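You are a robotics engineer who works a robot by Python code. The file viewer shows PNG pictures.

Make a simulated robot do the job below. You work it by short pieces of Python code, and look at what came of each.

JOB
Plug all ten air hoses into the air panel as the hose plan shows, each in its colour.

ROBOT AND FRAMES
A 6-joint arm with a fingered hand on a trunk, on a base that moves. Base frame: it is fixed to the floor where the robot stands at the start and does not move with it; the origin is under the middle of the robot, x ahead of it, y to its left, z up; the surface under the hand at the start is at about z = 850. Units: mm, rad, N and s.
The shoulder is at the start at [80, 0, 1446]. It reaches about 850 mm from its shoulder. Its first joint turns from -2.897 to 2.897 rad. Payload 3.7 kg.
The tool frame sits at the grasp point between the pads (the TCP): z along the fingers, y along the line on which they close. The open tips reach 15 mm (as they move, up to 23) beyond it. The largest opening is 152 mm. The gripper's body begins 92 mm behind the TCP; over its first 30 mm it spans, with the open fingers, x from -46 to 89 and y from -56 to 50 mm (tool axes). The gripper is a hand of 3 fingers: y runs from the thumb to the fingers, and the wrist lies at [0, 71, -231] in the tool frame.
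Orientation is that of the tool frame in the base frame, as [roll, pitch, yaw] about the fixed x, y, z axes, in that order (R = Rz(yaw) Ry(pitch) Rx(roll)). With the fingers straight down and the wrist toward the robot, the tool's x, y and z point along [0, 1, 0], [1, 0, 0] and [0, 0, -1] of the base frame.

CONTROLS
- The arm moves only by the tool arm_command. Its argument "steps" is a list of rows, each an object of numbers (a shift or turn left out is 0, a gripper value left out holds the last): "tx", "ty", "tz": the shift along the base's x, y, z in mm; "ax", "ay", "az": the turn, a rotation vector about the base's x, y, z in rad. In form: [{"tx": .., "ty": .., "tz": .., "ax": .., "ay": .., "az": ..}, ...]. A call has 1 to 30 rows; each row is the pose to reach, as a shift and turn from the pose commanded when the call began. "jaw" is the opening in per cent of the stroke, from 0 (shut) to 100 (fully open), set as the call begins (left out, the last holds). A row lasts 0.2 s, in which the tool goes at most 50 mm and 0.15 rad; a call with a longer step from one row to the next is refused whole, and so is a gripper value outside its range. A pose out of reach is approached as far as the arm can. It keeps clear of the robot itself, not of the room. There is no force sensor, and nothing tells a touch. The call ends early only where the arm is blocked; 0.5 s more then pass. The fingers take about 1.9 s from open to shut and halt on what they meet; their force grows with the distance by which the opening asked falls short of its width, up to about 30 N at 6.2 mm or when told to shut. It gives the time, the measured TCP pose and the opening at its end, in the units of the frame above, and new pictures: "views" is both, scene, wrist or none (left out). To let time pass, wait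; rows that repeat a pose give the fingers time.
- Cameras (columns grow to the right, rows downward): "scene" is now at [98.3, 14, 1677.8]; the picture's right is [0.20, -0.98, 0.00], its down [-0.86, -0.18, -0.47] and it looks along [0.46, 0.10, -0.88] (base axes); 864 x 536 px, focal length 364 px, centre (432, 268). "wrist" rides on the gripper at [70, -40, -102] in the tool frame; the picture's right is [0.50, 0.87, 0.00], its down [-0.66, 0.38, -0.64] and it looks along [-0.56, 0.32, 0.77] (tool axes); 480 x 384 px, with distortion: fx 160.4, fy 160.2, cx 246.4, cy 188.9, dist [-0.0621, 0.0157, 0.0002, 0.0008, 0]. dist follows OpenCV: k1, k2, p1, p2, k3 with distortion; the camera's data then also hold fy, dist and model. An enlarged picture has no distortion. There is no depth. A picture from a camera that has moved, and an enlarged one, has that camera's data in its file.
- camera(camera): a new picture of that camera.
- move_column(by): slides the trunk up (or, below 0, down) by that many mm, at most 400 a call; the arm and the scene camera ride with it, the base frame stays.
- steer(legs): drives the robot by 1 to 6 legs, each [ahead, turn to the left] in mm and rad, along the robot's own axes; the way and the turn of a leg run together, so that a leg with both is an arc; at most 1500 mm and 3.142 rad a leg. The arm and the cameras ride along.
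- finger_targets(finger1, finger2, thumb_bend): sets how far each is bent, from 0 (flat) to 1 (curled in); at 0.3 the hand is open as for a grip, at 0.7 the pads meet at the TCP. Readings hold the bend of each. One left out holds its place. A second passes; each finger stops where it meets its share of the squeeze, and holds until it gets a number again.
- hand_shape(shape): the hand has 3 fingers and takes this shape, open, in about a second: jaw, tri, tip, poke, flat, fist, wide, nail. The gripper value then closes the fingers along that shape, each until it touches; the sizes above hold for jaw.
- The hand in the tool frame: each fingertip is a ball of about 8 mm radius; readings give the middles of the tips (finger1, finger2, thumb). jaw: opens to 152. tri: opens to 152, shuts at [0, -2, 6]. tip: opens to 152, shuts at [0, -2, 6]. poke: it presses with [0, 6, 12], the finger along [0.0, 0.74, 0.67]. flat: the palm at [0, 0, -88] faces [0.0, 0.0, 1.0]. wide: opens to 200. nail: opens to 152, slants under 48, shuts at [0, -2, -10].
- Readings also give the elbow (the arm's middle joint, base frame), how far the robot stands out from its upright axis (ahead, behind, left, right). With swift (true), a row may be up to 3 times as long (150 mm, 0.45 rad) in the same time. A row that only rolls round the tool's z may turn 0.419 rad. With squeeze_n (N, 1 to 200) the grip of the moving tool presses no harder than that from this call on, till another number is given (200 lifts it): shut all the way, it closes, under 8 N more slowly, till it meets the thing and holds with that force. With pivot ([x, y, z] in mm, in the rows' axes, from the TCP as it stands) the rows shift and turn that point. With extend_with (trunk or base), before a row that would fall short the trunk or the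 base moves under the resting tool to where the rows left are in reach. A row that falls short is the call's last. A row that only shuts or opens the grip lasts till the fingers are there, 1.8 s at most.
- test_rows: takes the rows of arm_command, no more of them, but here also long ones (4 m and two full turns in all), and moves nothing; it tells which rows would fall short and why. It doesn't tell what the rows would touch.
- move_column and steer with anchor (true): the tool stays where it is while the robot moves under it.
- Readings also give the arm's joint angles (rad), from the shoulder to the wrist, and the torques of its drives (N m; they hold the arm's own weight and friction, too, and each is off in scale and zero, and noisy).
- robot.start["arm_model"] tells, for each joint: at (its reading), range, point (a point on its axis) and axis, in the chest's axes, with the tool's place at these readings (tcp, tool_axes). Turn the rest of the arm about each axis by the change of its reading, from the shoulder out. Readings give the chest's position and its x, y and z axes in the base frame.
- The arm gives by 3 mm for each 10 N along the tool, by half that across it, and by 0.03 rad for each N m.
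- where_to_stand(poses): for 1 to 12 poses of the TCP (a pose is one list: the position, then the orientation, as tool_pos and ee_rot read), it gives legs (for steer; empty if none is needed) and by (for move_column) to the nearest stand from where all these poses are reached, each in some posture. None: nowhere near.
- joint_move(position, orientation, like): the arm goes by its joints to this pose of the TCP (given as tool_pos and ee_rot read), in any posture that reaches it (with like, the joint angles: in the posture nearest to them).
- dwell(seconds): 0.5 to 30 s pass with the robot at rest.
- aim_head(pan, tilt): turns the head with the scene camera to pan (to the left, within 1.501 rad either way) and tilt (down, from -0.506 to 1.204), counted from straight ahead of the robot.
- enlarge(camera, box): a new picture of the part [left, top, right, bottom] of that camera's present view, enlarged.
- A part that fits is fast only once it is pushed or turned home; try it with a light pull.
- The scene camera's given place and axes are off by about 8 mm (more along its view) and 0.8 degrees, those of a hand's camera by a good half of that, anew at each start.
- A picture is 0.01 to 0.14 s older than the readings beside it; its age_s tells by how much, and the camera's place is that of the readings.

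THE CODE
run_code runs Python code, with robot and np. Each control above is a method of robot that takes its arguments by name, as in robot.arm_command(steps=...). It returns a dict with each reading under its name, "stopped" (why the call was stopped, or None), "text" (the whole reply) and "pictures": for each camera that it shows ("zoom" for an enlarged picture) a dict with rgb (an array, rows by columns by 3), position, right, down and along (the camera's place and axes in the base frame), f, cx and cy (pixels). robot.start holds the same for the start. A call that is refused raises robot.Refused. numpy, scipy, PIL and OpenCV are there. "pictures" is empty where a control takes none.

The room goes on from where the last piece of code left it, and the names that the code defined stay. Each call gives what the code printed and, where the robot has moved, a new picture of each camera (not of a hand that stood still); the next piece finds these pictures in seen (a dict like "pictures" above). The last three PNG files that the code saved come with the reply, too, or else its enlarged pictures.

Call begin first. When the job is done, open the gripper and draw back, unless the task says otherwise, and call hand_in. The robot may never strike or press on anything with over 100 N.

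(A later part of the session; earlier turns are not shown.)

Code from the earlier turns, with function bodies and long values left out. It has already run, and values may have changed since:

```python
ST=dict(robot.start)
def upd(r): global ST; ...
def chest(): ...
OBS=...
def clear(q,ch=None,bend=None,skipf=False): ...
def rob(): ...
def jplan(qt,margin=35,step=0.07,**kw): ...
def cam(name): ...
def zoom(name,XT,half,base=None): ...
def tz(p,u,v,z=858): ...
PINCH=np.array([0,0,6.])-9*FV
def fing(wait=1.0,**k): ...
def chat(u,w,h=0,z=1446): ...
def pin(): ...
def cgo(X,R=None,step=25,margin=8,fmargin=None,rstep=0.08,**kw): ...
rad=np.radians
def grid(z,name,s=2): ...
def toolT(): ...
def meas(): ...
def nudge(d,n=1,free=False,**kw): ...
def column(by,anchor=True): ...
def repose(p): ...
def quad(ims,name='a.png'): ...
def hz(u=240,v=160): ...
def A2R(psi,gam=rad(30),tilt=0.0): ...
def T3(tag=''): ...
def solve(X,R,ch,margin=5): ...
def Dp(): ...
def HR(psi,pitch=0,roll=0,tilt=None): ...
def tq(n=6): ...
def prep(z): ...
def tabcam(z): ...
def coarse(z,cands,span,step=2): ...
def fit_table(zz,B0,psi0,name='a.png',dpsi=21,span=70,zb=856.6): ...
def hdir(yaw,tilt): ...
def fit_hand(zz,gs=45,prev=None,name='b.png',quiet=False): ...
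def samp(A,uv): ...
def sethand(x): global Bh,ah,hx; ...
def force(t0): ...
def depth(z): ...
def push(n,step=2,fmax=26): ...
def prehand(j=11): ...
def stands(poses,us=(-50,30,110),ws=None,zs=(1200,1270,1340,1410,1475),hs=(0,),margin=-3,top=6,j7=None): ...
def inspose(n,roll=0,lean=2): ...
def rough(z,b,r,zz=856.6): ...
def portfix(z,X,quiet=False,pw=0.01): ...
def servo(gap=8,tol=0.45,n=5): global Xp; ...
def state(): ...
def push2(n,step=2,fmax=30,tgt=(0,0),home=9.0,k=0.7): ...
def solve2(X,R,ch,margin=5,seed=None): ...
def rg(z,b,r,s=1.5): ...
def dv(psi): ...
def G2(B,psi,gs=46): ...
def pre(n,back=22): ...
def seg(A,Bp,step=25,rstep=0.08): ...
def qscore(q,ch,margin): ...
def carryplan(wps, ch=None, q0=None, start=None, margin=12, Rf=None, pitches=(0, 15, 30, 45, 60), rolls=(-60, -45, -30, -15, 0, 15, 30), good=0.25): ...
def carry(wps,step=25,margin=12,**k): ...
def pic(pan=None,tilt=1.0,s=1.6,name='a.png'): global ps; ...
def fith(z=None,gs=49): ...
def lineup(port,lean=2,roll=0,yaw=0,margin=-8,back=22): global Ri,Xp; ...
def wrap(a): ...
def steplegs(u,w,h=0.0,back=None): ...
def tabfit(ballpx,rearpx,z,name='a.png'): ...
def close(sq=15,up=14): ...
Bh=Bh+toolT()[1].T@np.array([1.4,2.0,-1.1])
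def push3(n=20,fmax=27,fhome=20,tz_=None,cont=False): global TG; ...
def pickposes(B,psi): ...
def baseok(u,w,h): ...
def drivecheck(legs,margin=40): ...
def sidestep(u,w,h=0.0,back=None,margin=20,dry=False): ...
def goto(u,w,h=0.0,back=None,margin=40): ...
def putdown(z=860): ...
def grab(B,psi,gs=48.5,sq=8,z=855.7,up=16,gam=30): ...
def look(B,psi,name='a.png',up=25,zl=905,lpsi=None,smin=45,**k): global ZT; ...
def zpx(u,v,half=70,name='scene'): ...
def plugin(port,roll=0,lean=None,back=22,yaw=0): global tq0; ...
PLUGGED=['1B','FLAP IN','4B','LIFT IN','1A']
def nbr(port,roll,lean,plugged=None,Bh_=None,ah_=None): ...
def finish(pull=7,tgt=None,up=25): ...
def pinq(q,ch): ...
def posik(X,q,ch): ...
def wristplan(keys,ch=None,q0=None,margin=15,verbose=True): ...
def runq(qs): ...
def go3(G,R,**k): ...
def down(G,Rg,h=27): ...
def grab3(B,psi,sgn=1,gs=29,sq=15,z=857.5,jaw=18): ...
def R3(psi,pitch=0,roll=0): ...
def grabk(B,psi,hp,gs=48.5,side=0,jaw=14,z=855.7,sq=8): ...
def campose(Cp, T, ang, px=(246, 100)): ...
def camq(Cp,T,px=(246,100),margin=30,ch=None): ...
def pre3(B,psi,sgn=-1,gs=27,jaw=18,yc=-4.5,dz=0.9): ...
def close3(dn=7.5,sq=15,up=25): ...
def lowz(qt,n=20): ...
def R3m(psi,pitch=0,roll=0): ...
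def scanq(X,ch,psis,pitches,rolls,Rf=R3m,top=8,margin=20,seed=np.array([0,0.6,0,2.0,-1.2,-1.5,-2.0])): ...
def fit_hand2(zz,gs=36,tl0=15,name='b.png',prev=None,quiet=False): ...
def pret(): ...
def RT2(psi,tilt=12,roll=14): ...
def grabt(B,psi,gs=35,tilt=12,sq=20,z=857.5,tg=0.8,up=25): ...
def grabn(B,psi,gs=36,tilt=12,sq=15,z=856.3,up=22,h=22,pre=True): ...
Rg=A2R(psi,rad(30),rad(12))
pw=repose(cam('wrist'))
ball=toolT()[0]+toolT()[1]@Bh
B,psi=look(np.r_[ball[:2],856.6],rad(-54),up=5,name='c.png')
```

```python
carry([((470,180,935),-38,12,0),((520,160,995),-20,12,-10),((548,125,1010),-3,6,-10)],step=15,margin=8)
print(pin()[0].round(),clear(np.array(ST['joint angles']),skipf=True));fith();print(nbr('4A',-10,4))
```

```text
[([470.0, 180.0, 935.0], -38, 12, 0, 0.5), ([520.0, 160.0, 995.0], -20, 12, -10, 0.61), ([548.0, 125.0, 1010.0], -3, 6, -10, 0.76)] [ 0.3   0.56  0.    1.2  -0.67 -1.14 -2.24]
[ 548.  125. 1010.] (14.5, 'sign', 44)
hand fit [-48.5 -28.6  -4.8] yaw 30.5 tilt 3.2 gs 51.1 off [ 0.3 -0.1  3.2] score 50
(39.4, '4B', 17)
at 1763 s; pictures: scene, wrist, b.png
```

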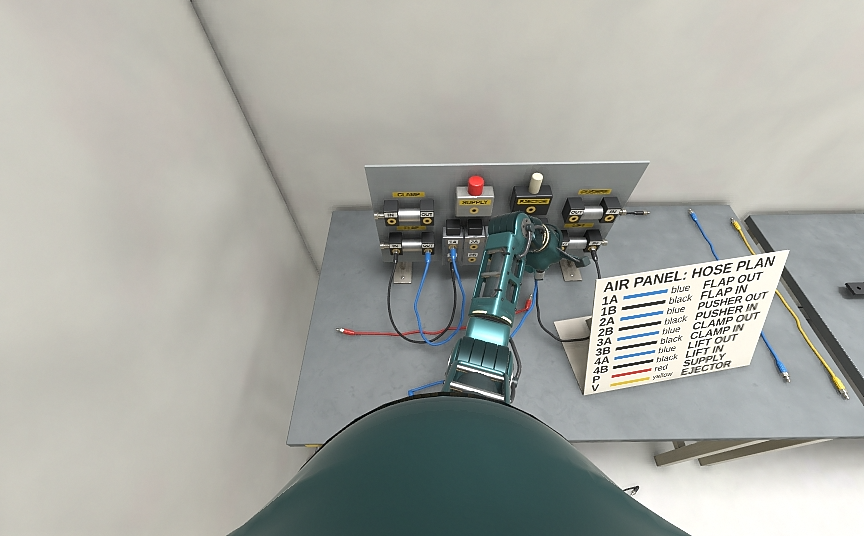

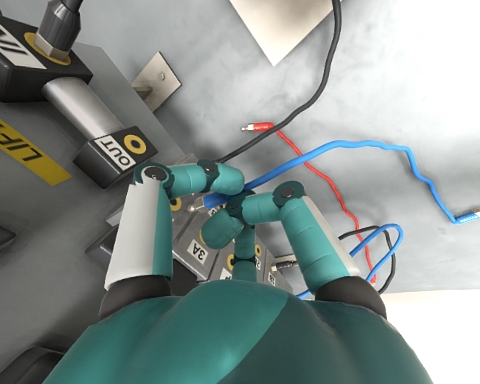

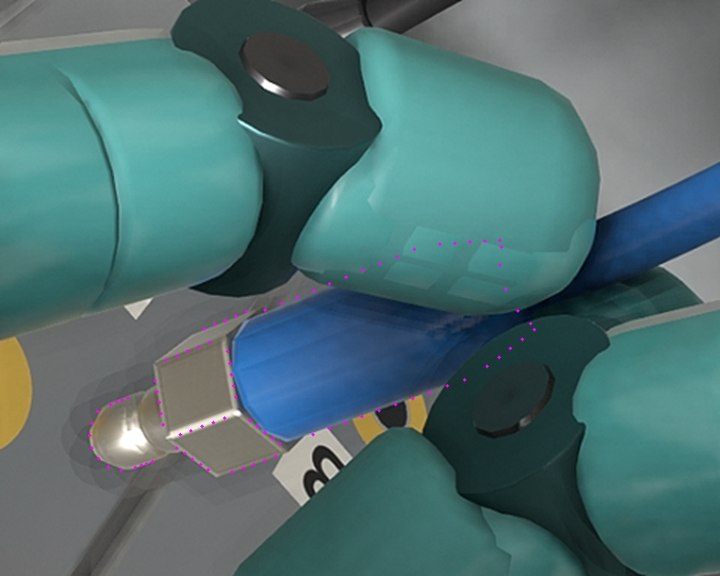

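```python
ok=plugin('4A',roll=-10,back=16)
```

```text
ring [ 617.2  111.3 1005.4] 43
hand fit [-48.6 -28.8  -4.6] yaw 30.7 tilt 3.0 gs 51.2 off [ 0.2 -0.   3.5] score 49
ring [ 617.1  111.6 1006.6] 55
servo err [-0.5 -0.3 -0.5]
servo err [ 0.7 -0.3 -0.9]
servo err [ 0.8  1.  -0.5]
servo err [-0.7 -0.2  0.2]
1:[-0.6, -0.1, -1.3]/53 F5 D18.3
3:[0.5, -0.6, -1.2]/50 F4 D18.3
5:[3.2, -0.9, -0.3]/46 F4 D18.3
7:[3.9, -0.2, 0.2]/41 F7 D18.3
9:[4.5, 0.9, 0.2]/40 F9 D18.3
11:[5.0, 0.4, 0.8]/39 F9 D18.3
13:[6.2, 0.4, -0.0]/40 F12 D18.3
15:[7.0, 0.0, 0.6]/39 F15 D18.3
17:[7.9, -0.1, 0.7]/36 F16 D18.3
19:[12.6, 1.3, -0.7]/34 F14 D18.3
21:[12.8, -0.2, 1.0]/31 F15 D18.3
23:[13.4, -0.3, 0.7]/33 F18 D18.3
25:[13.1, -0.7, 1.2]/31 F21 D18.3
home [0.3 1. ]
at 1778 s; pictures: scene, wrist, b.png, a.png
```

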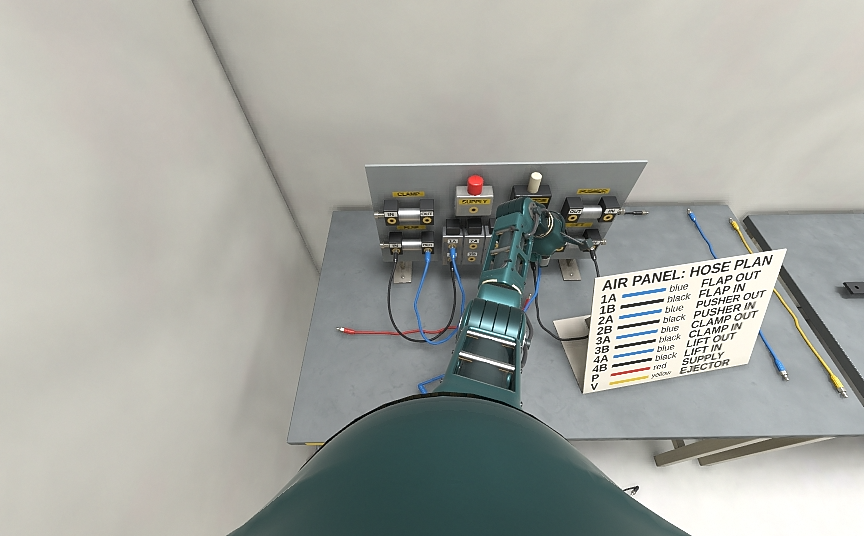

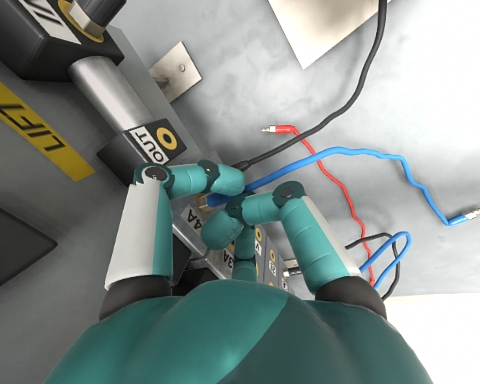

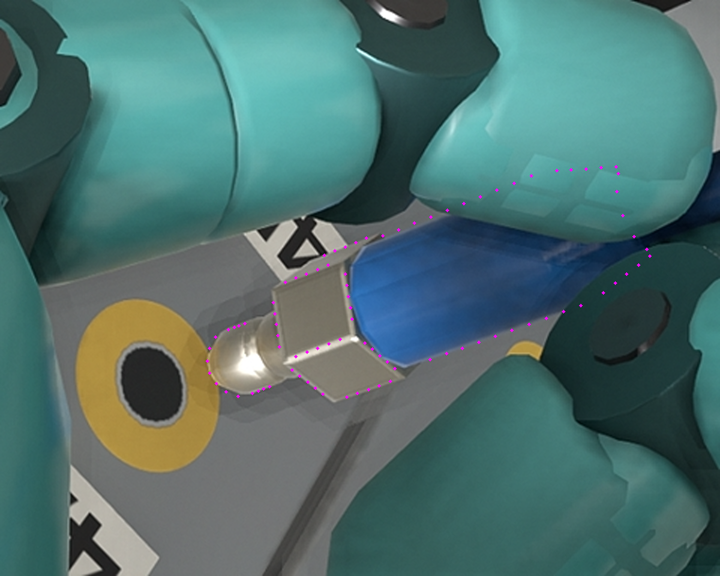

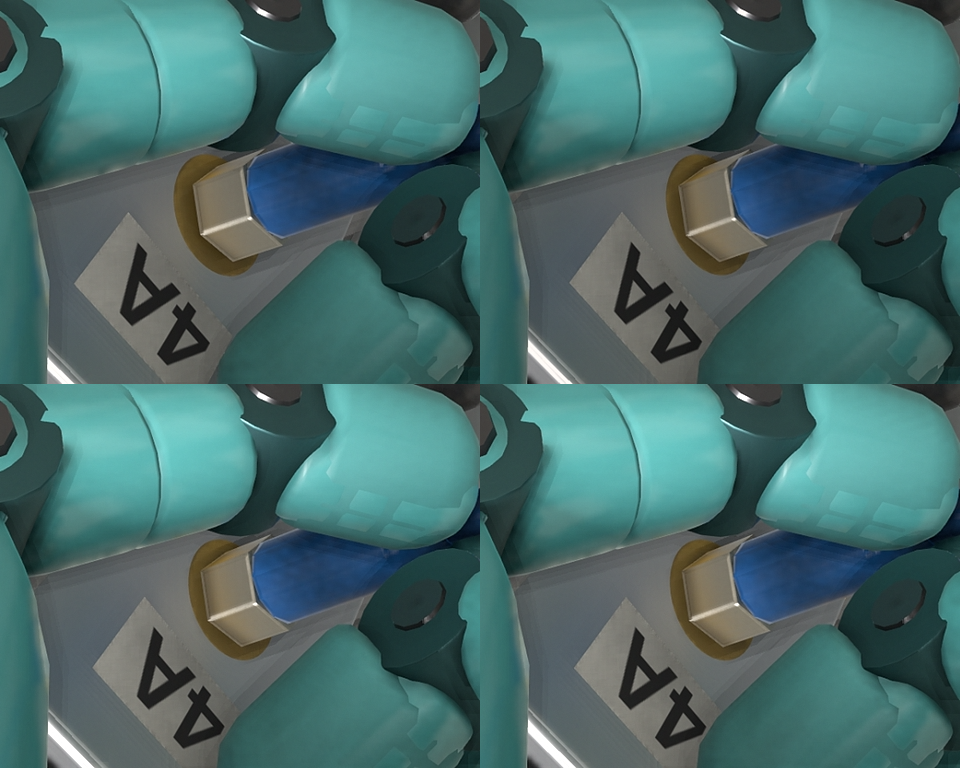

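```python
finish();PLUGGED.append('4A')
X,R=pin();carry([((545,135,1060),0,8,-15),((480,210,1080),10,10,-10),((400,300,1050),20,None,None)],margin=8);prehand(14)
pw=repose(cam('wrist'));grid(pw,'b.png',2)
```

```text
neutral (array([12.4, -0.7,  1.7]), 34) [3. 1. 0.]
pull 7.5 (array([9.3, 0. , 0.4]), 39) [-4.  1. -1.] 19.7
[([545.0, 135.0, 1060.0], 0, 8, -15, 0.66), ([480.0, 210.0, 1080.0], 10, 10, -10, 0.44), ([400.0, 300.0, 1050.0], 20, 15, -15, 0.34)] [-0.05 -0.12  0.    2.23 -0.64 -1.25 -2.4 ]
33.3 1791.3 26.8 [1.0, 0.7, 0.56] [[-18.9, -10.5, -47.1], [-16.7, 9.9, -10.4], [0.4, -18.7, -9.6]]
at 1791 s; pictures: scene, wrist, a.png, b.png
```

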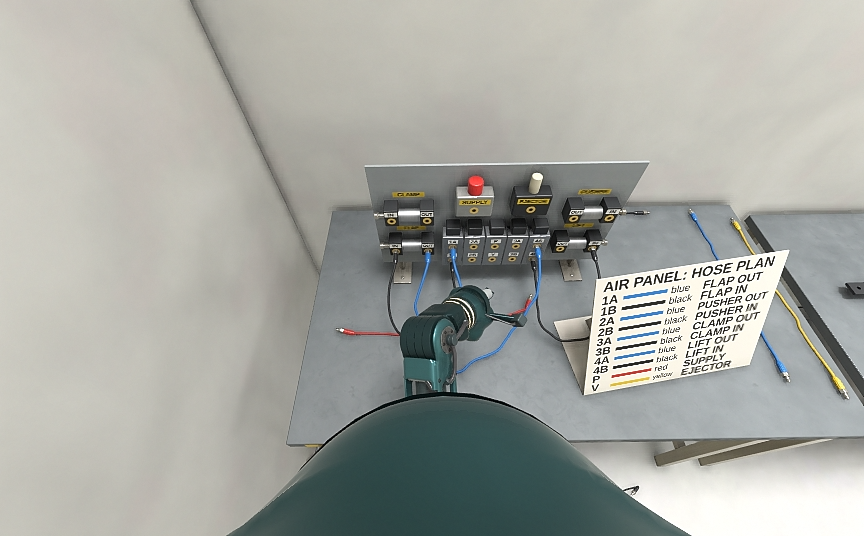

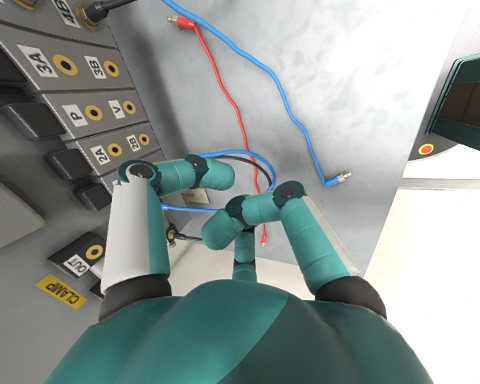

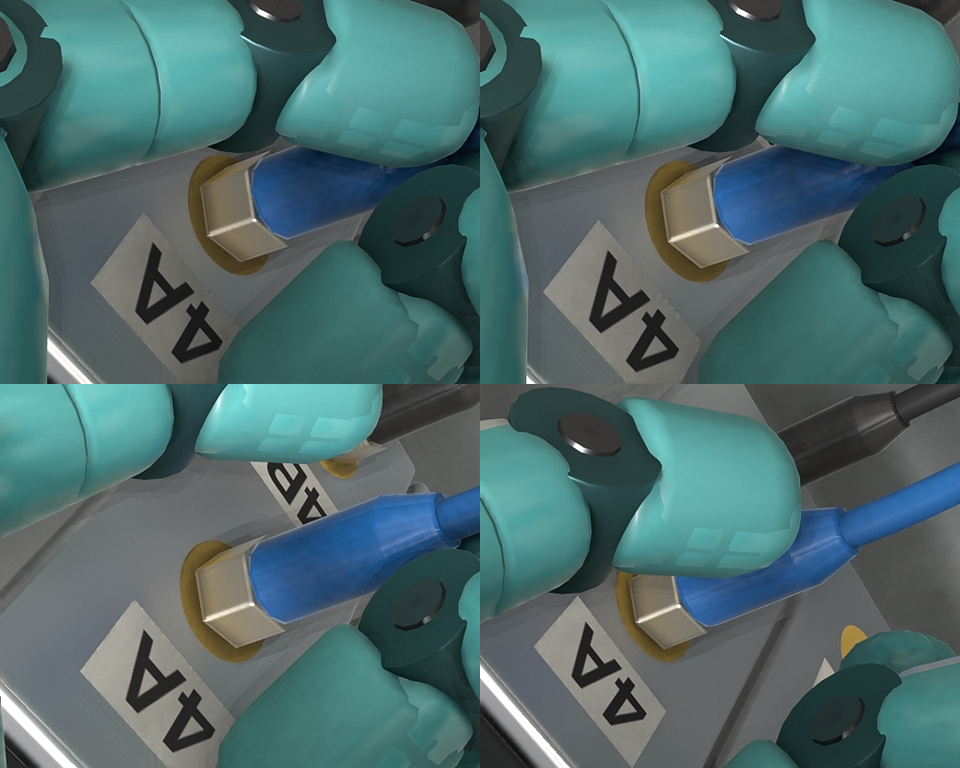

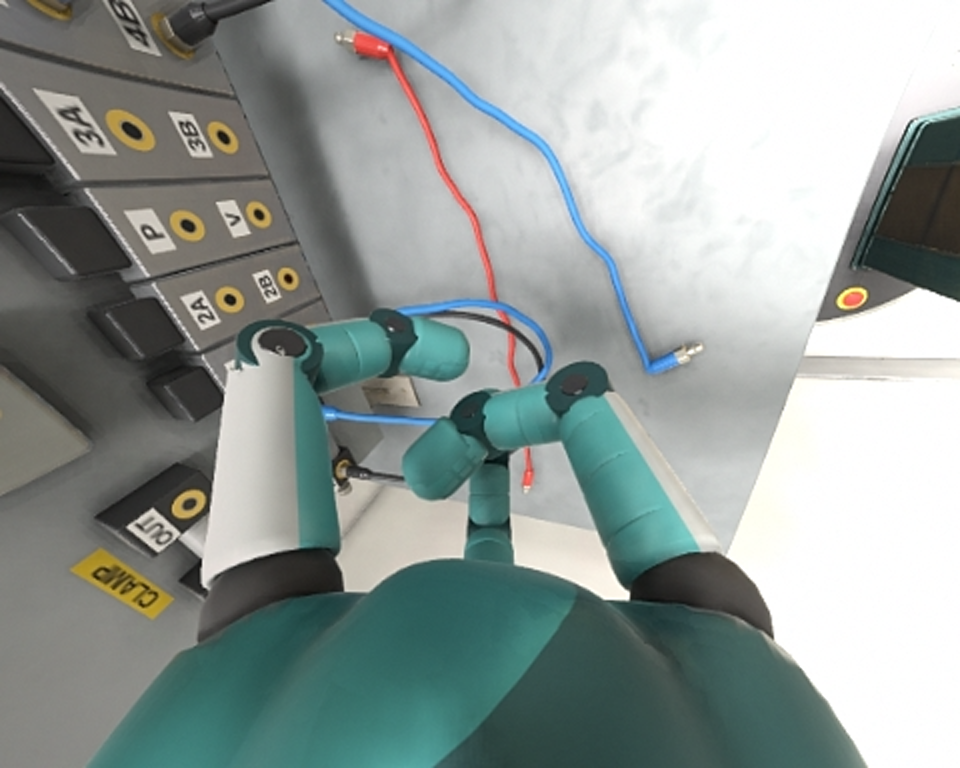

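```python
B3f,p3f=rough(pw,(697/2,348/2),(650/2,368/2));print('hose',tz(pw,622/2,300/2,853).round(),tz(pw,610/2,262/2,853).round())
Bk=np.array([93,3,6.6]);pk=0.0
del OBS['under']
o=stands([(Bk-29*dv(pk),R3m(0)),(Bk-29*dv(pk)+[0,0,80],R3m(0)),(Bk-29*dv(pk)+[0,0,80],R3m(-20))],us=(-480,-420,-360),ws=(-60,40,140),zs=(660,700,740))
OBS['under']=([214,-2200,0],[915,682,800])
```

```text
rough [288.5 380.8 856.6] -149.0 42.4
hose [352. 336. 853.] [362. 303. 853.]
(0.43, -360, 140, 0, 700, array([ 0.18,  0.29,  0.  ,  0.79, -0.8 , -1.08, -1.36]))
(0.37, -420, 140, 0, 660, array([ 0.16,  0.45,  0.  ,  0.7 , -0.77, -1.15, -1.4 ]))
(0.3, -360, 140, 0, 660, array([ 0.18,  0.2 ,  0.  ,  1.1 , -0.73, -1.24, -1.53]))
(0.26, -360, 40, 0, 700, array([-0.11,  0.27,  0.  ,  0.81, -0.73, -1.27, -1.17]))
(0.22, -420, 40, 0, 660, array([-0.09,  0.43,  0.  ,  0.73, -0.72, -1.31, -1.23]))
(0.15, -360, -60, 0, 700, array([-0.39,  0.4 ,  0.  ,  0.6 , -0.66, -1.36, -0.92]))
at 1791 s; pictures: none, as the robot has not moved
```

```python
upd(robot.arm_command(steps=[{}]*3,jaw=18))
goto(-380,rob()[1],0);goto(-375,125,0,back=False)
r0=rob();ch=chat(r0[0],r0[1],r0[2],700);b=solve(Bk-29*dv(0)+[0,0,110],R3m(0),ch,5);print(b)
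jplan(b[1]);print(pin()[0].round(),ST['chest position'])
column(-380,False);pic(-0.3,1.0,s=1.5);print(pin()[0].round())
```

```text
rob [-373.72  365.05    0.01]
rob [-376.69  119.72    0.04]
(np.float64(0.48080658331690146), array([ 0.163,  0.181,  0.   ,  1.396, -0.694, -1.494, -1.672]), 103.0)
[ 69.   8. 886.] [-389.9, 49.9, 1467.7]
[ 69.   9. 507.]
at 1814 s; pictures: scene, wrist, a.png
```

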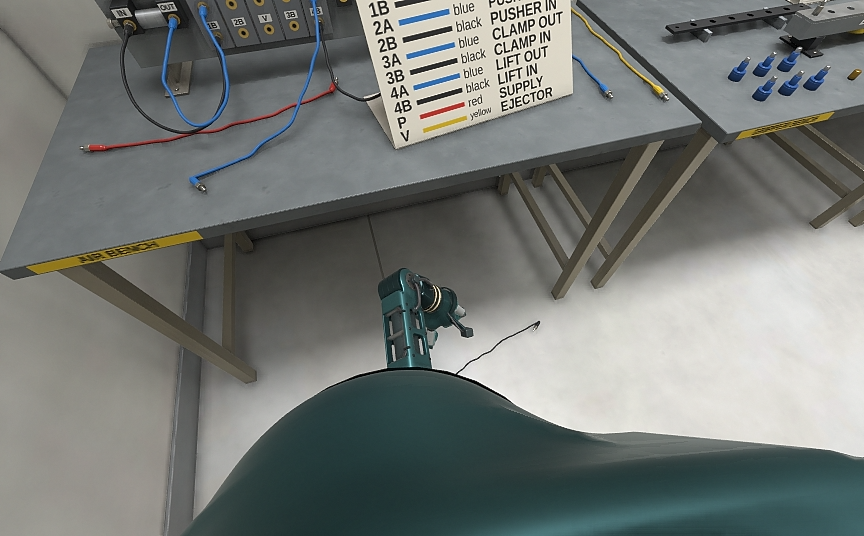

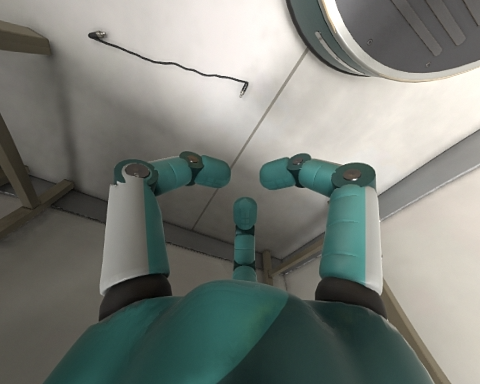

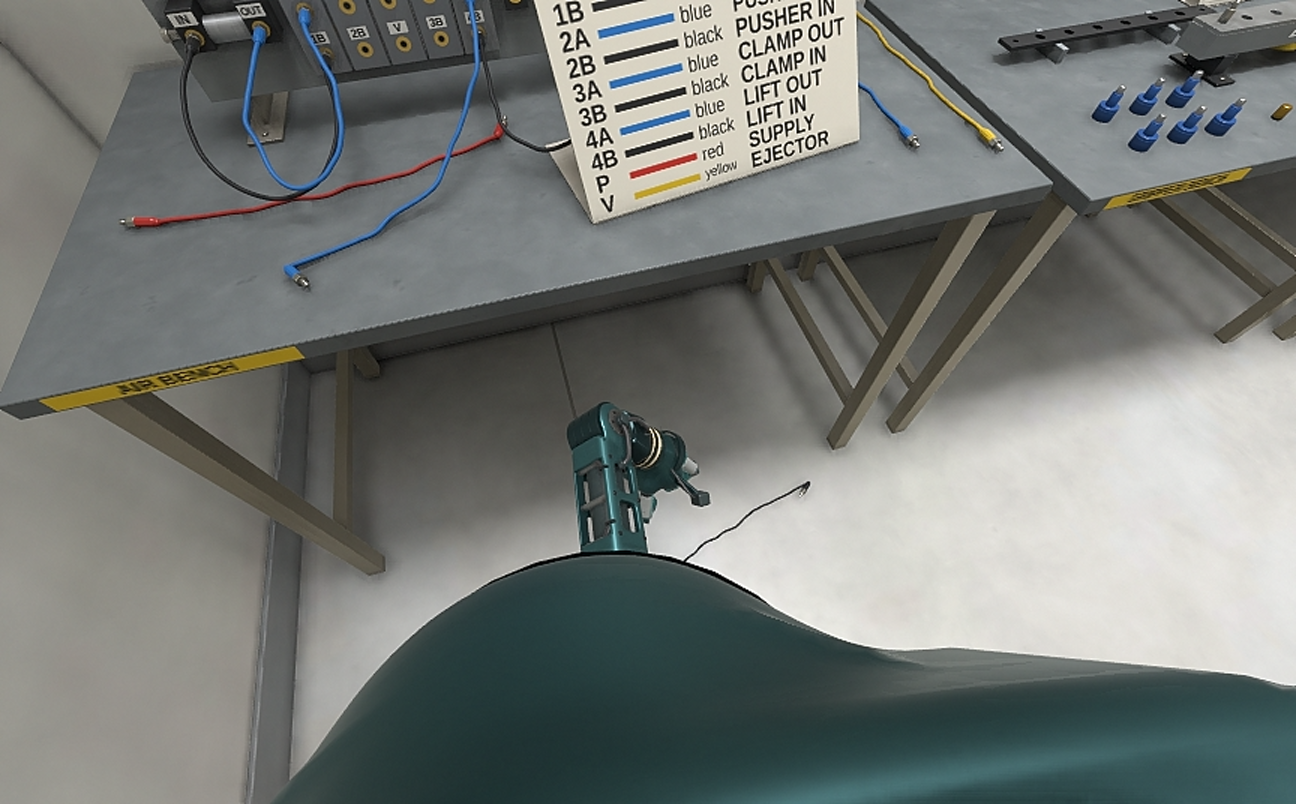

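```python
OBS['floor']=([-5000,-5000,-100],[5000,5000,0])
column(-385,False);print(pin()[0].round(),ST['chest position'])
pw=repose(cam('wrist'));cgo([80,-5,70],R3m(0));z=repose(zoom('wrist',Bk-22*dv(0),40));grid(z,'a.png',2)
Bk,pk,s=fit_table2(z,Bk,pk,'c.png',zb=6.6)
```

```text
[ 69.   7. 123.] [-390.2, 50.2, 704.4]
table fit [93.6  0.7  6.8] psi 2.4 pitch 2.3 score 66
at 1820 s; pictures: scene, wrist, a.png, c.png
```

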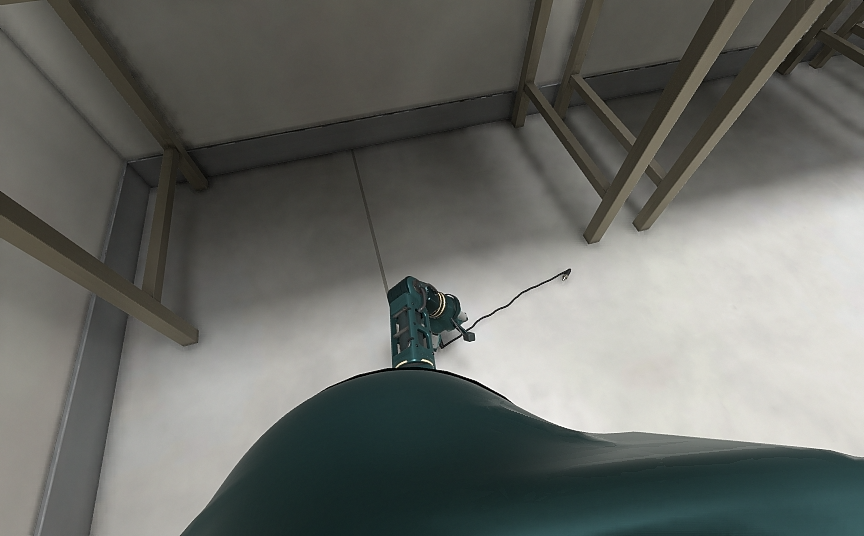

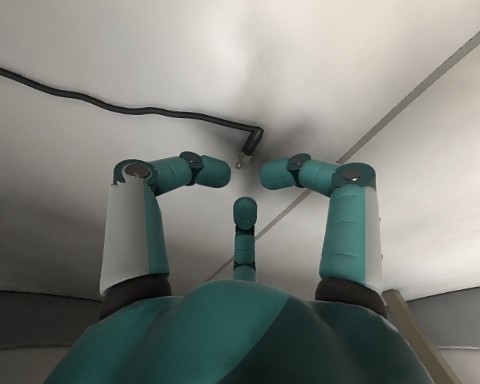

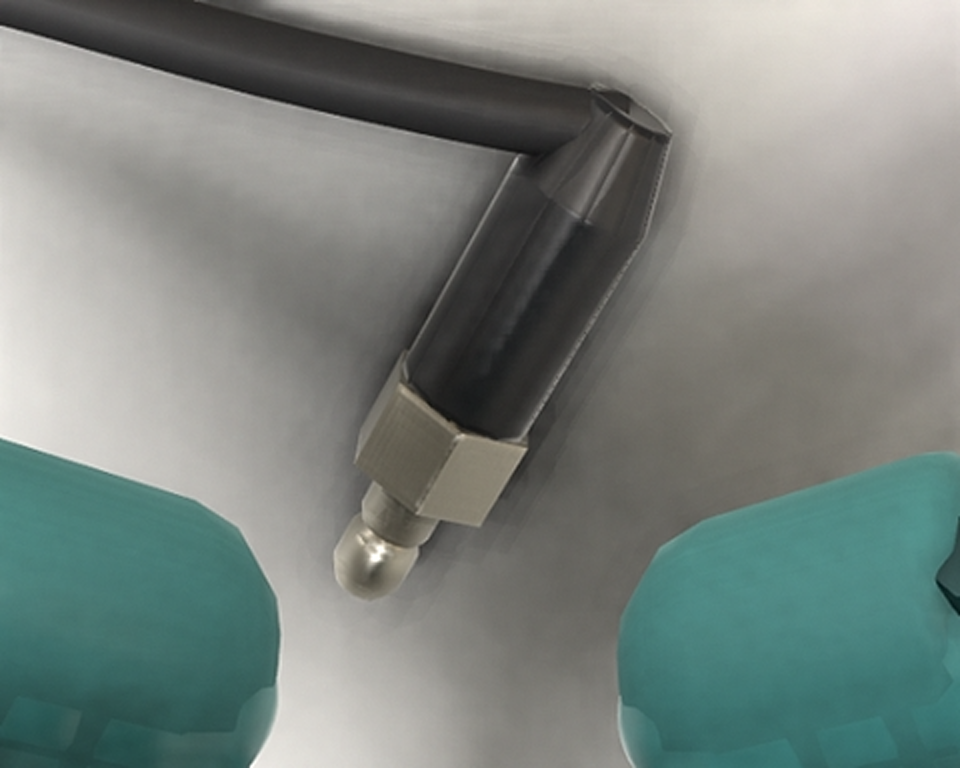

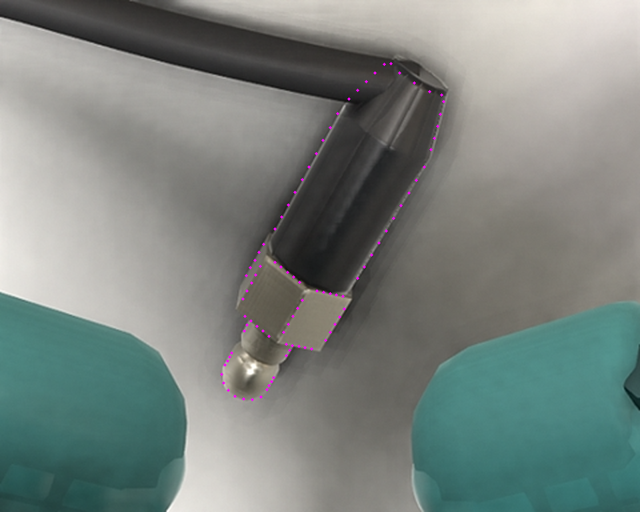

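```python
G,Rg=pre3(Bk,pk,-1,25);t0=tq(1);print(meas().round(1),G.round(1));close3(meas()[2]-7.5,15,25)
```

```text
[73.7  1.3 17.4] [74.6  0.9  7.7]
z 7.8 F [ 4. -1. -8.]
27.7 1825.3 17.2 [0.75, 0.73, 0.57] [[10.2, 6.4, -13.5], [-12.2, 7.7, -11.7], [0.2, -17.1, -11.0]]
29.2 1826.4 15.9 [0.74, 0.73, 0.57] [[10.2, 5.6, -10.8], [-12.2, 7.7, -11.7], [0.3, -18.7, -10.9]]
at 1826 s; pictures: scene, wrist, a.png
```

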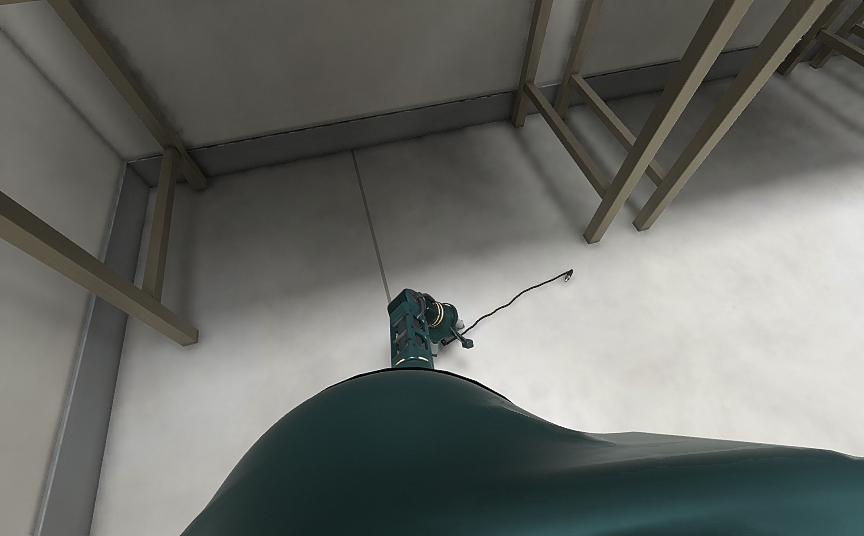

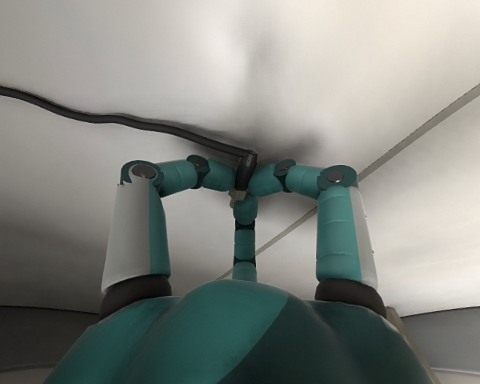

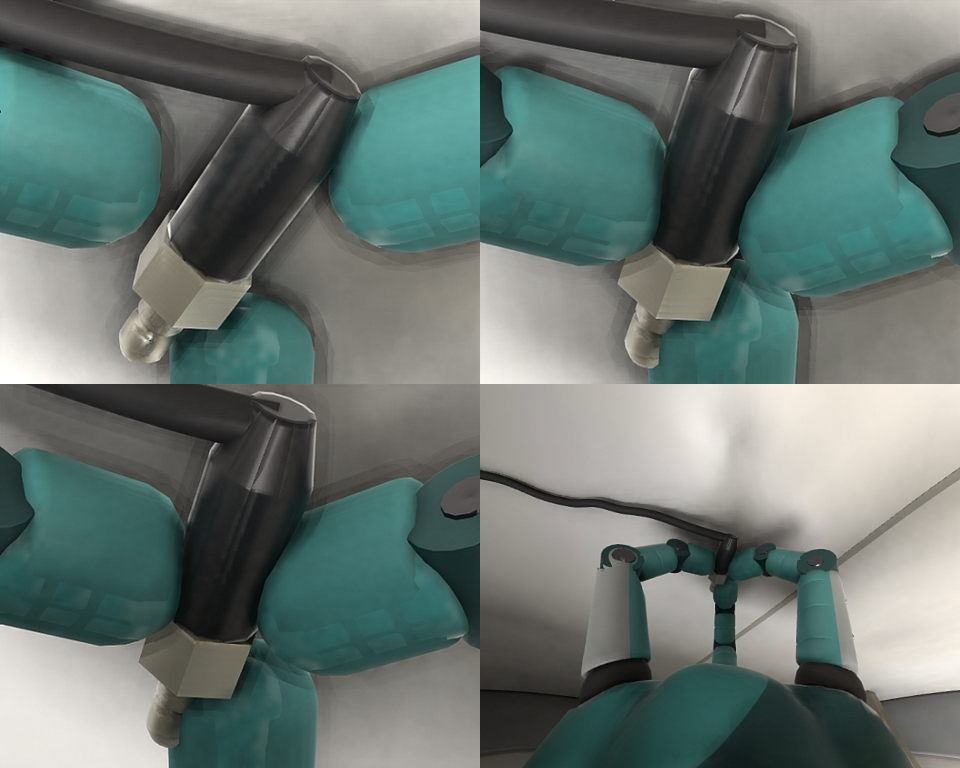

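```python
cgo([40,0,90],R3m(0),step=15);column(390,False);ims=[hz(245,180)['rgb']];T3(Dp());column(372,False);ims.append(hz(245,180)['rgb']);T3(Dp());quad(ims);print(pin()[0].round(),ST['chest position'])
FWD=np.array([-1.,0,0]);XA=np.array([295,-400,1410.]);res={}
for st in ((-200,-200,1470),(-200,-120,1470),(-260,-160,1470)):
    ch=chat(st[0],st[1],0,st[2]);print(st)
    o=scanq(XA,ch,(-30,0,30,60),(15,30,45,60),(-60,-45,-20),top=2)
    f=scanq((268,70,890),ch,(75,90),(0,15),(-15,0,15),top=2,margin=5,seed=np.array([0,0.5,0,1.2,-0.6,-1.5,-2.6]))
    res[st]=(o,f)
```

```text
27.2 1833.4 15.9 [0.74, 0.73, 0.57] [[10.2, 5.6, -10.8], [-12.2, 7.7, -11.7], [-0.6, -16.9, -11.5]]
26.9 1838.6 16.7 [0.74, 0.73, 0.57] [[11.0, 6.2, -12.3], [-11.7, 7.3, -12.1], [0.5, -16.7, -11.4]]
[ 39.  -1. 852.] [-390.3, 49.2, 1465.7]
(-200, -200, 1470)
(0.54, 0, 15, -60, array([-0.07,  0.71,  0.  ,  1.96, -1.75, -1.47, -2.41]), array([ 0.13, -0.87, -0.48]))
(0.5, 0, 30, -60, array([-0.07,  0.68,  0.  ,  2.01, -1.78, -1.5 , -2.16]), array([ 0.25, -0.87, -0.43]))
(0.87, 75, 0, 0, array([-0.73,  0.4 ,  0.  ,  1.07, -0.64, -1.14, -1.97]), array([ 0.,  0., -1.]))
(np.float64(0.83), 75, 0, -15, array([-0.85,  0.33,  0.  ,  1.09, -0.96, -1.11, -1.71]), array([ 0.25, -0.07, -0.97]))
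(-200, -120, 1470)
(0.6, 0, 15, -60, array([ 0.13,  0.72,  0.  ,  1.95, -1.57, -1.38, -2.4 ]), array([ 0.13, -0.87, -0.48]))
(0.57, 0, 30, -60, array([ 0.13,  0.68,  0.  ,  2.  , -1.6 , -1.42, -2.15]), array([ 0.25, -0.87, -0.43]))
(np.float64(0.73), 75, 0, 0, array([-0.57,  0.23,  0.  ,  1.33, -0.56, -1.12, -2.18]), array([ 0.,  0., -1.]))
(0.65, 75, 0, 15, array([-0.47,  0.37,  0.  ,  1.17, -0.3 , -1.22, -2.35]), array([-0.25,  0.07, -0.97]))
(-260, -160, 1470)
(0.56, 0, 15, -60, array([ 0.03,  0.82,  0.  ,  1.68, -1.69, -1.45, -2.23]), array([ 0.13, -0.87, -0.48]))
(0.52, 0, 30, -60, array([ 0.03,  0.79,  0.  ,  1.73, -1.71, -1.48, -1.99]), array([ 0.25, -0.87, -0.43]))
(np.float64(0.79), 75, 0, -15, array([-0.67,  0.39,  0.  ,  0.99, -0.95, -0.95, -1.79]), array([ 0.25, -0.07, -0.97]))
(np.float64(0.71), 75, 0, 0, array([-0.58,  0.5 ,  0.  ,  0.91, -0.61, -0.99, -2.07]), array([ 0.,  0., -1.]))
at 1839 s; pictures: scene, wrist, a.png
```

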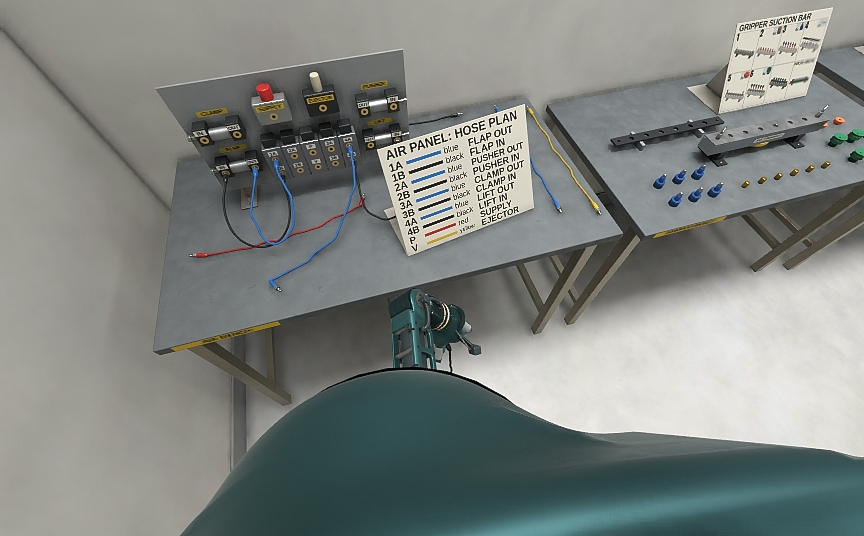

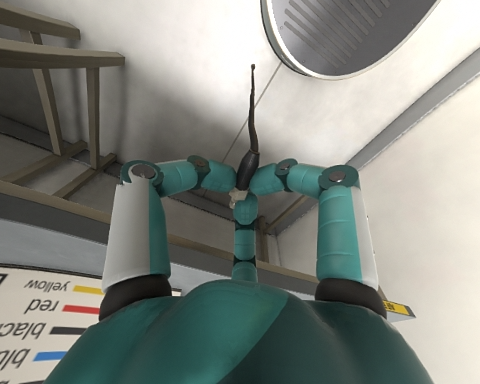

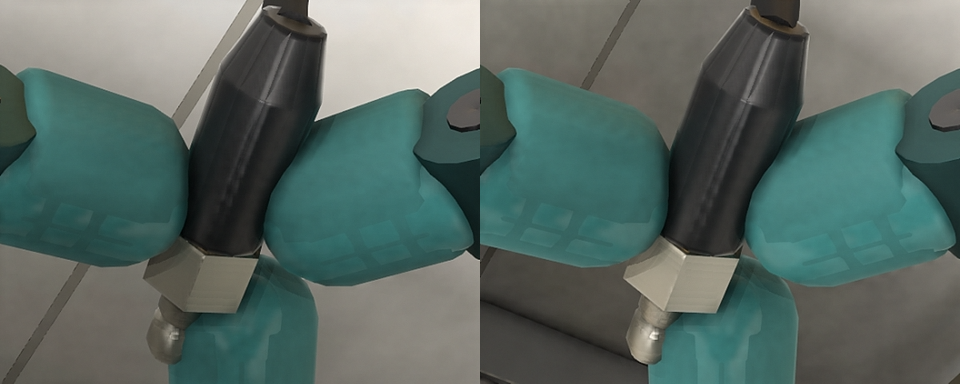

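```python
ch=chat(-200,-160,0,1467)
oh=scanq(XA,ch,(0,),(15,30),(-60,),top=1)[0];of=scanq((272,70,890),ch,(80,),(0,),(0,),top=1,margin=5,seed=np.array([0,0.5,0,1.2,-0.6,-1.5,-2.6]))[0]
X,R=pin();cgo(X+[-20,0,30],R);jplan(oh[4],step=0.05);print(pin()[0].round())
goto(-376,-160,0,back=False);goto(-200,-160,0);print(pin()[0].round())
pic(-0.3,0.85,s=1.5);grid(hz(245,180),'b.png',1)
```

```text
(0.58, 0, 15, -60, array([ 0.03,  0.72,  0.  ,  1.97, -1.66, -1.43, -2.42]), array([ 0.13, -0.87, -0.48]))
(np.float64(0.8), 80, 0, 0, array([-0.64,  0.3 ,  0.  ,  1.24, -0.55, -1.09, -2.18]), array([ 0.,  0., -1.]))
[ 130.  -95. 1408.]
rob [-373.2  -155.27   -0.06]
rob [-201.06 -170.02    0.  ]
[ 293. -405. 1408.]
at 1862 s; pictures: scene, wrist, a.png, b.png
```

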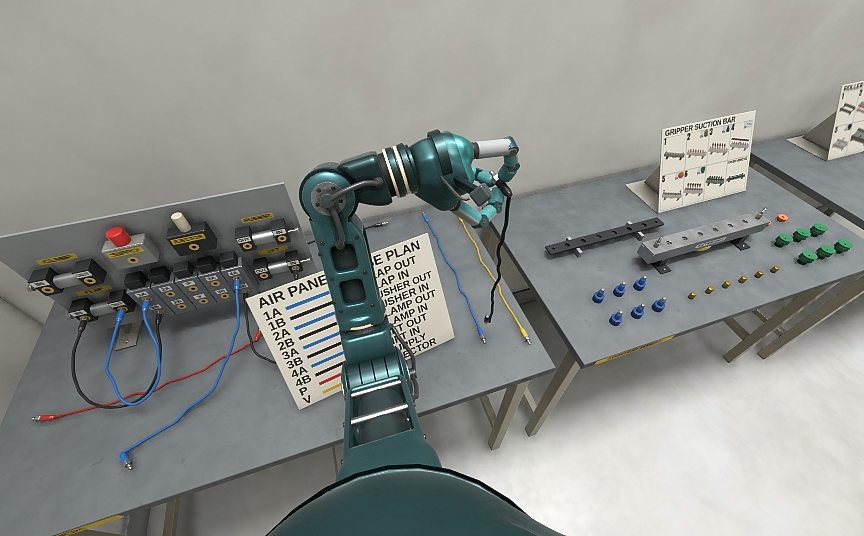

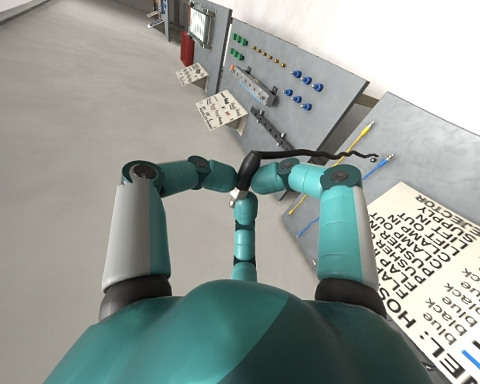

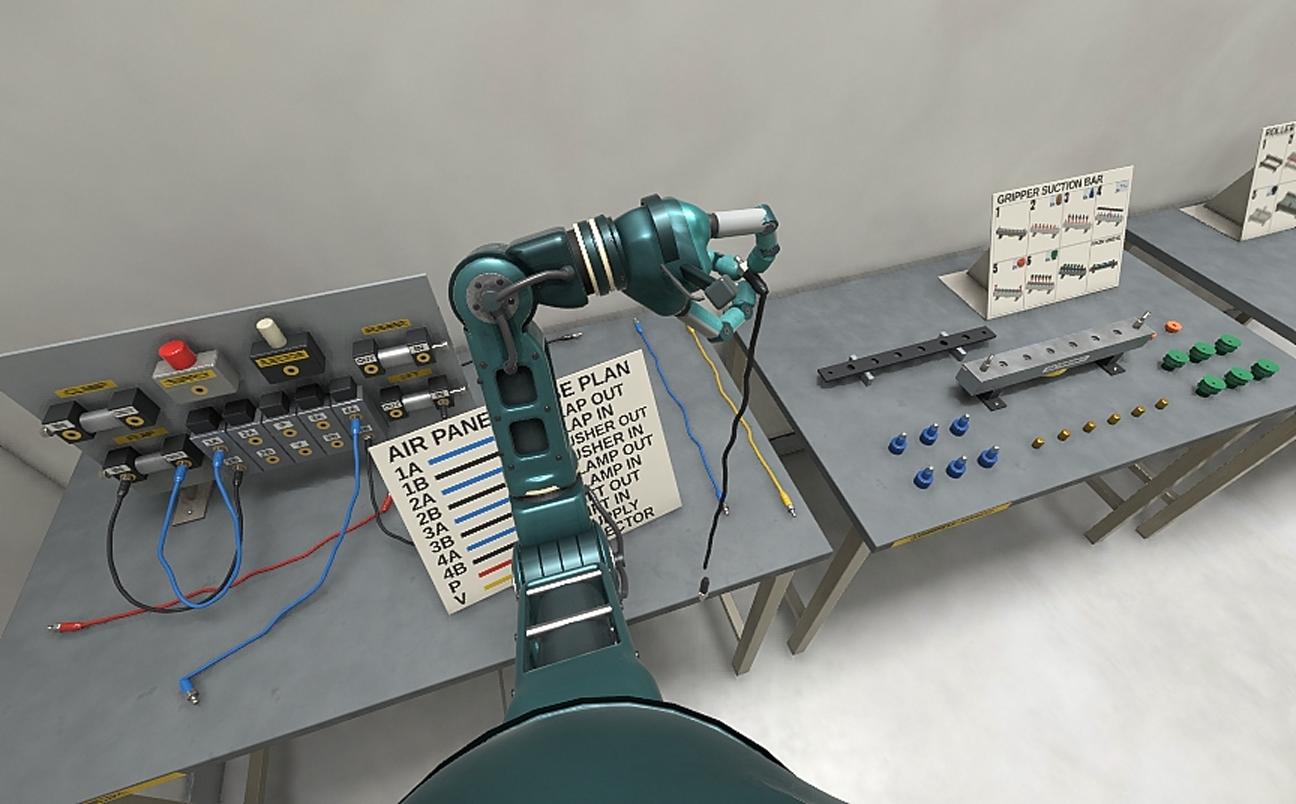

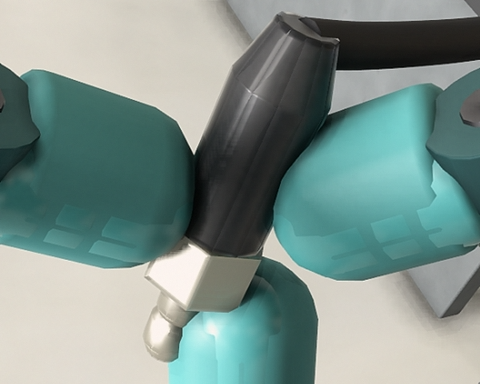

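```python
wa=np.array(ST['joint angles'])[4:];wf=of[4][4:]
qs=wristplan([(X_,wa+(wf-wa)*s) for X_,s in (((325,-390,1405),0.0),((325,-385,1350),0.03),((315,-290,1295),0.12),((295,-150,1195),0.3),((275,-20,1050),0.6),((268,70,895),1))],margin=15)
P_=np.array([pinq(q,chest())[0] for q in qs]);n=int(np.argmax(P_[:,2]<1290));runq(qs[:n]);print(pin()[0].round());pic(-0.3,0.9,s=1.5)
```

```text
[ 325. -390. 1405.] [-0.01  0.76  0.    1.83 -1.66 -1.43 -2.42] plug psi 2 elev 10 toolz [ 0.1 -0.9 -0.5] m 0.58
[ 325. -385. 1350.] [-0.02  0.65  0.    1.83 -1.63 -1.42 -2.41] plug psi 4 elev 3 toolz [ 0.1 -0.9 -0.5] m 0.58
[ 315. -290. 1295.] [-0.23  0.4   0.    2.09 -1.53 -1.39 -2.39] plug psi 22 elev 5 toolz [ 0.4 -0.8 -0.5] m 0.47
[ 295. -150. 1195.] [-0.54  0.11  0.    2.2  -1.33 -1.33 -2.35] plug psi 51 elev -0 toolz [ 0.6 -0.5 -0.6] m 0.36
[ 275.  -20. 1050.] [-0.71  0.04  0.    1.96 -0.99 -1.23 -2.28] plug psi 75 elev -4 toolz [ 0.5 -0.2 -0.9] m 0.37
[268.  70. 895.] [-0.65  0.29  0.    1.29 -0.55 -1.09 -2.18] plug psi 81 elev 1 toolz [ 0.  0. -1.] m 0.66
[ 315. -291. 1295.]
at 1869 s; pictures: scene, wrist, a.png
```

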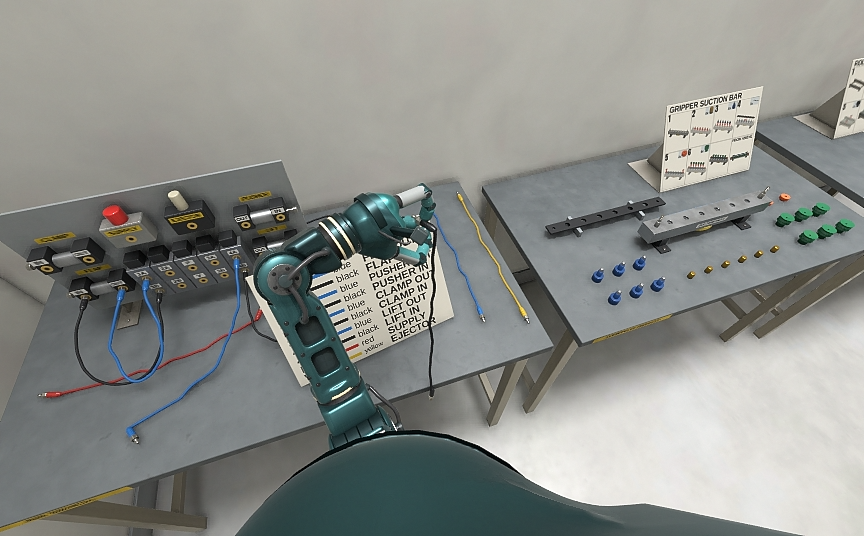

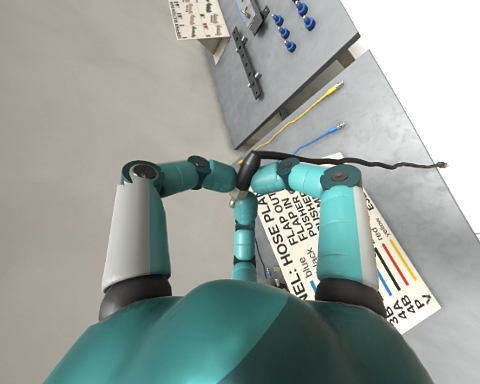

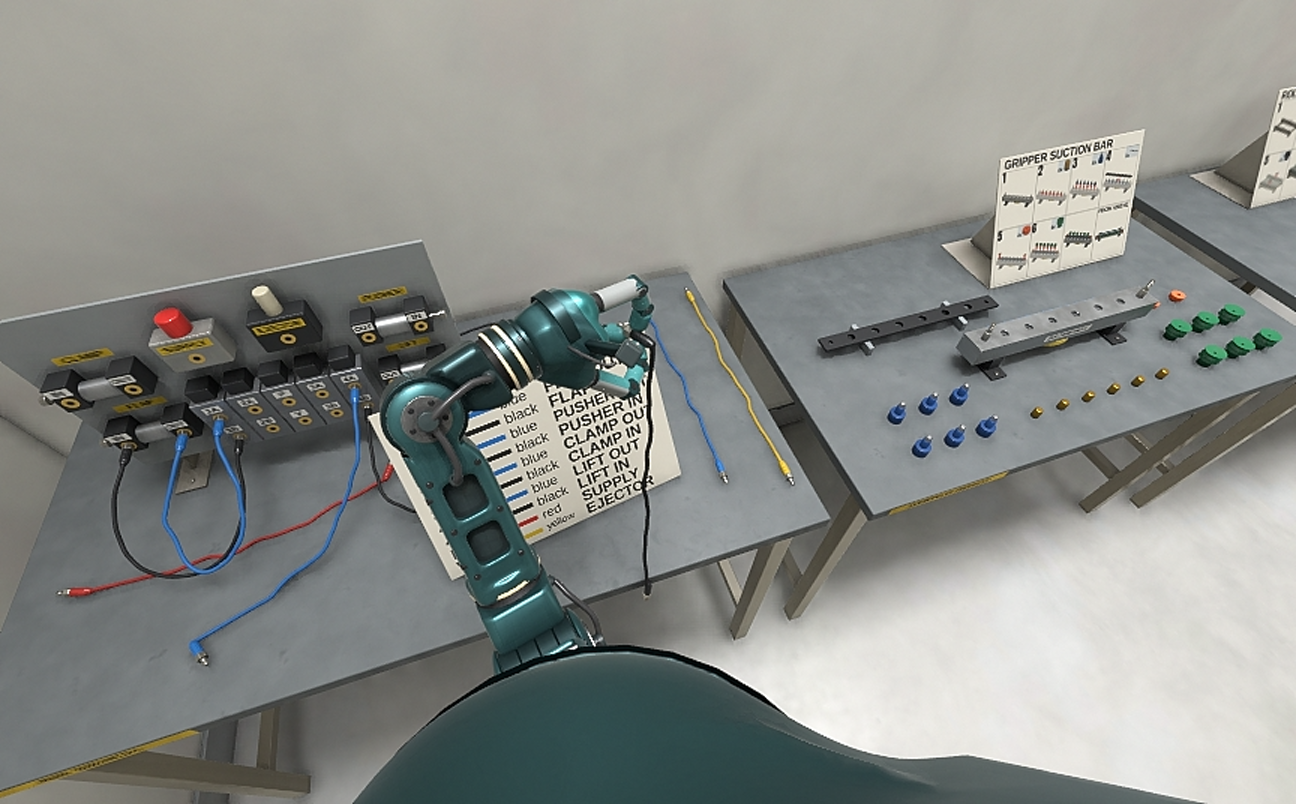

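```python
w0=np.array(ST['joint angles'])[4:]
runq(wristplan([((335,-330,1345),w0),((345,-370,1385),wa),((345,-370,1348),wa)],margin=15,verbose=False));upd(robot.dwell(seconds=1))
print(pin()[0].round());pic(-0.3,0.9,name=None);zs=zpx(450,340,120);grid(zs,'a.png',1.2)
```

```text
[ 345. -369. 1348.]
at 1876 s; pictures: scene, wrist, a.png
```

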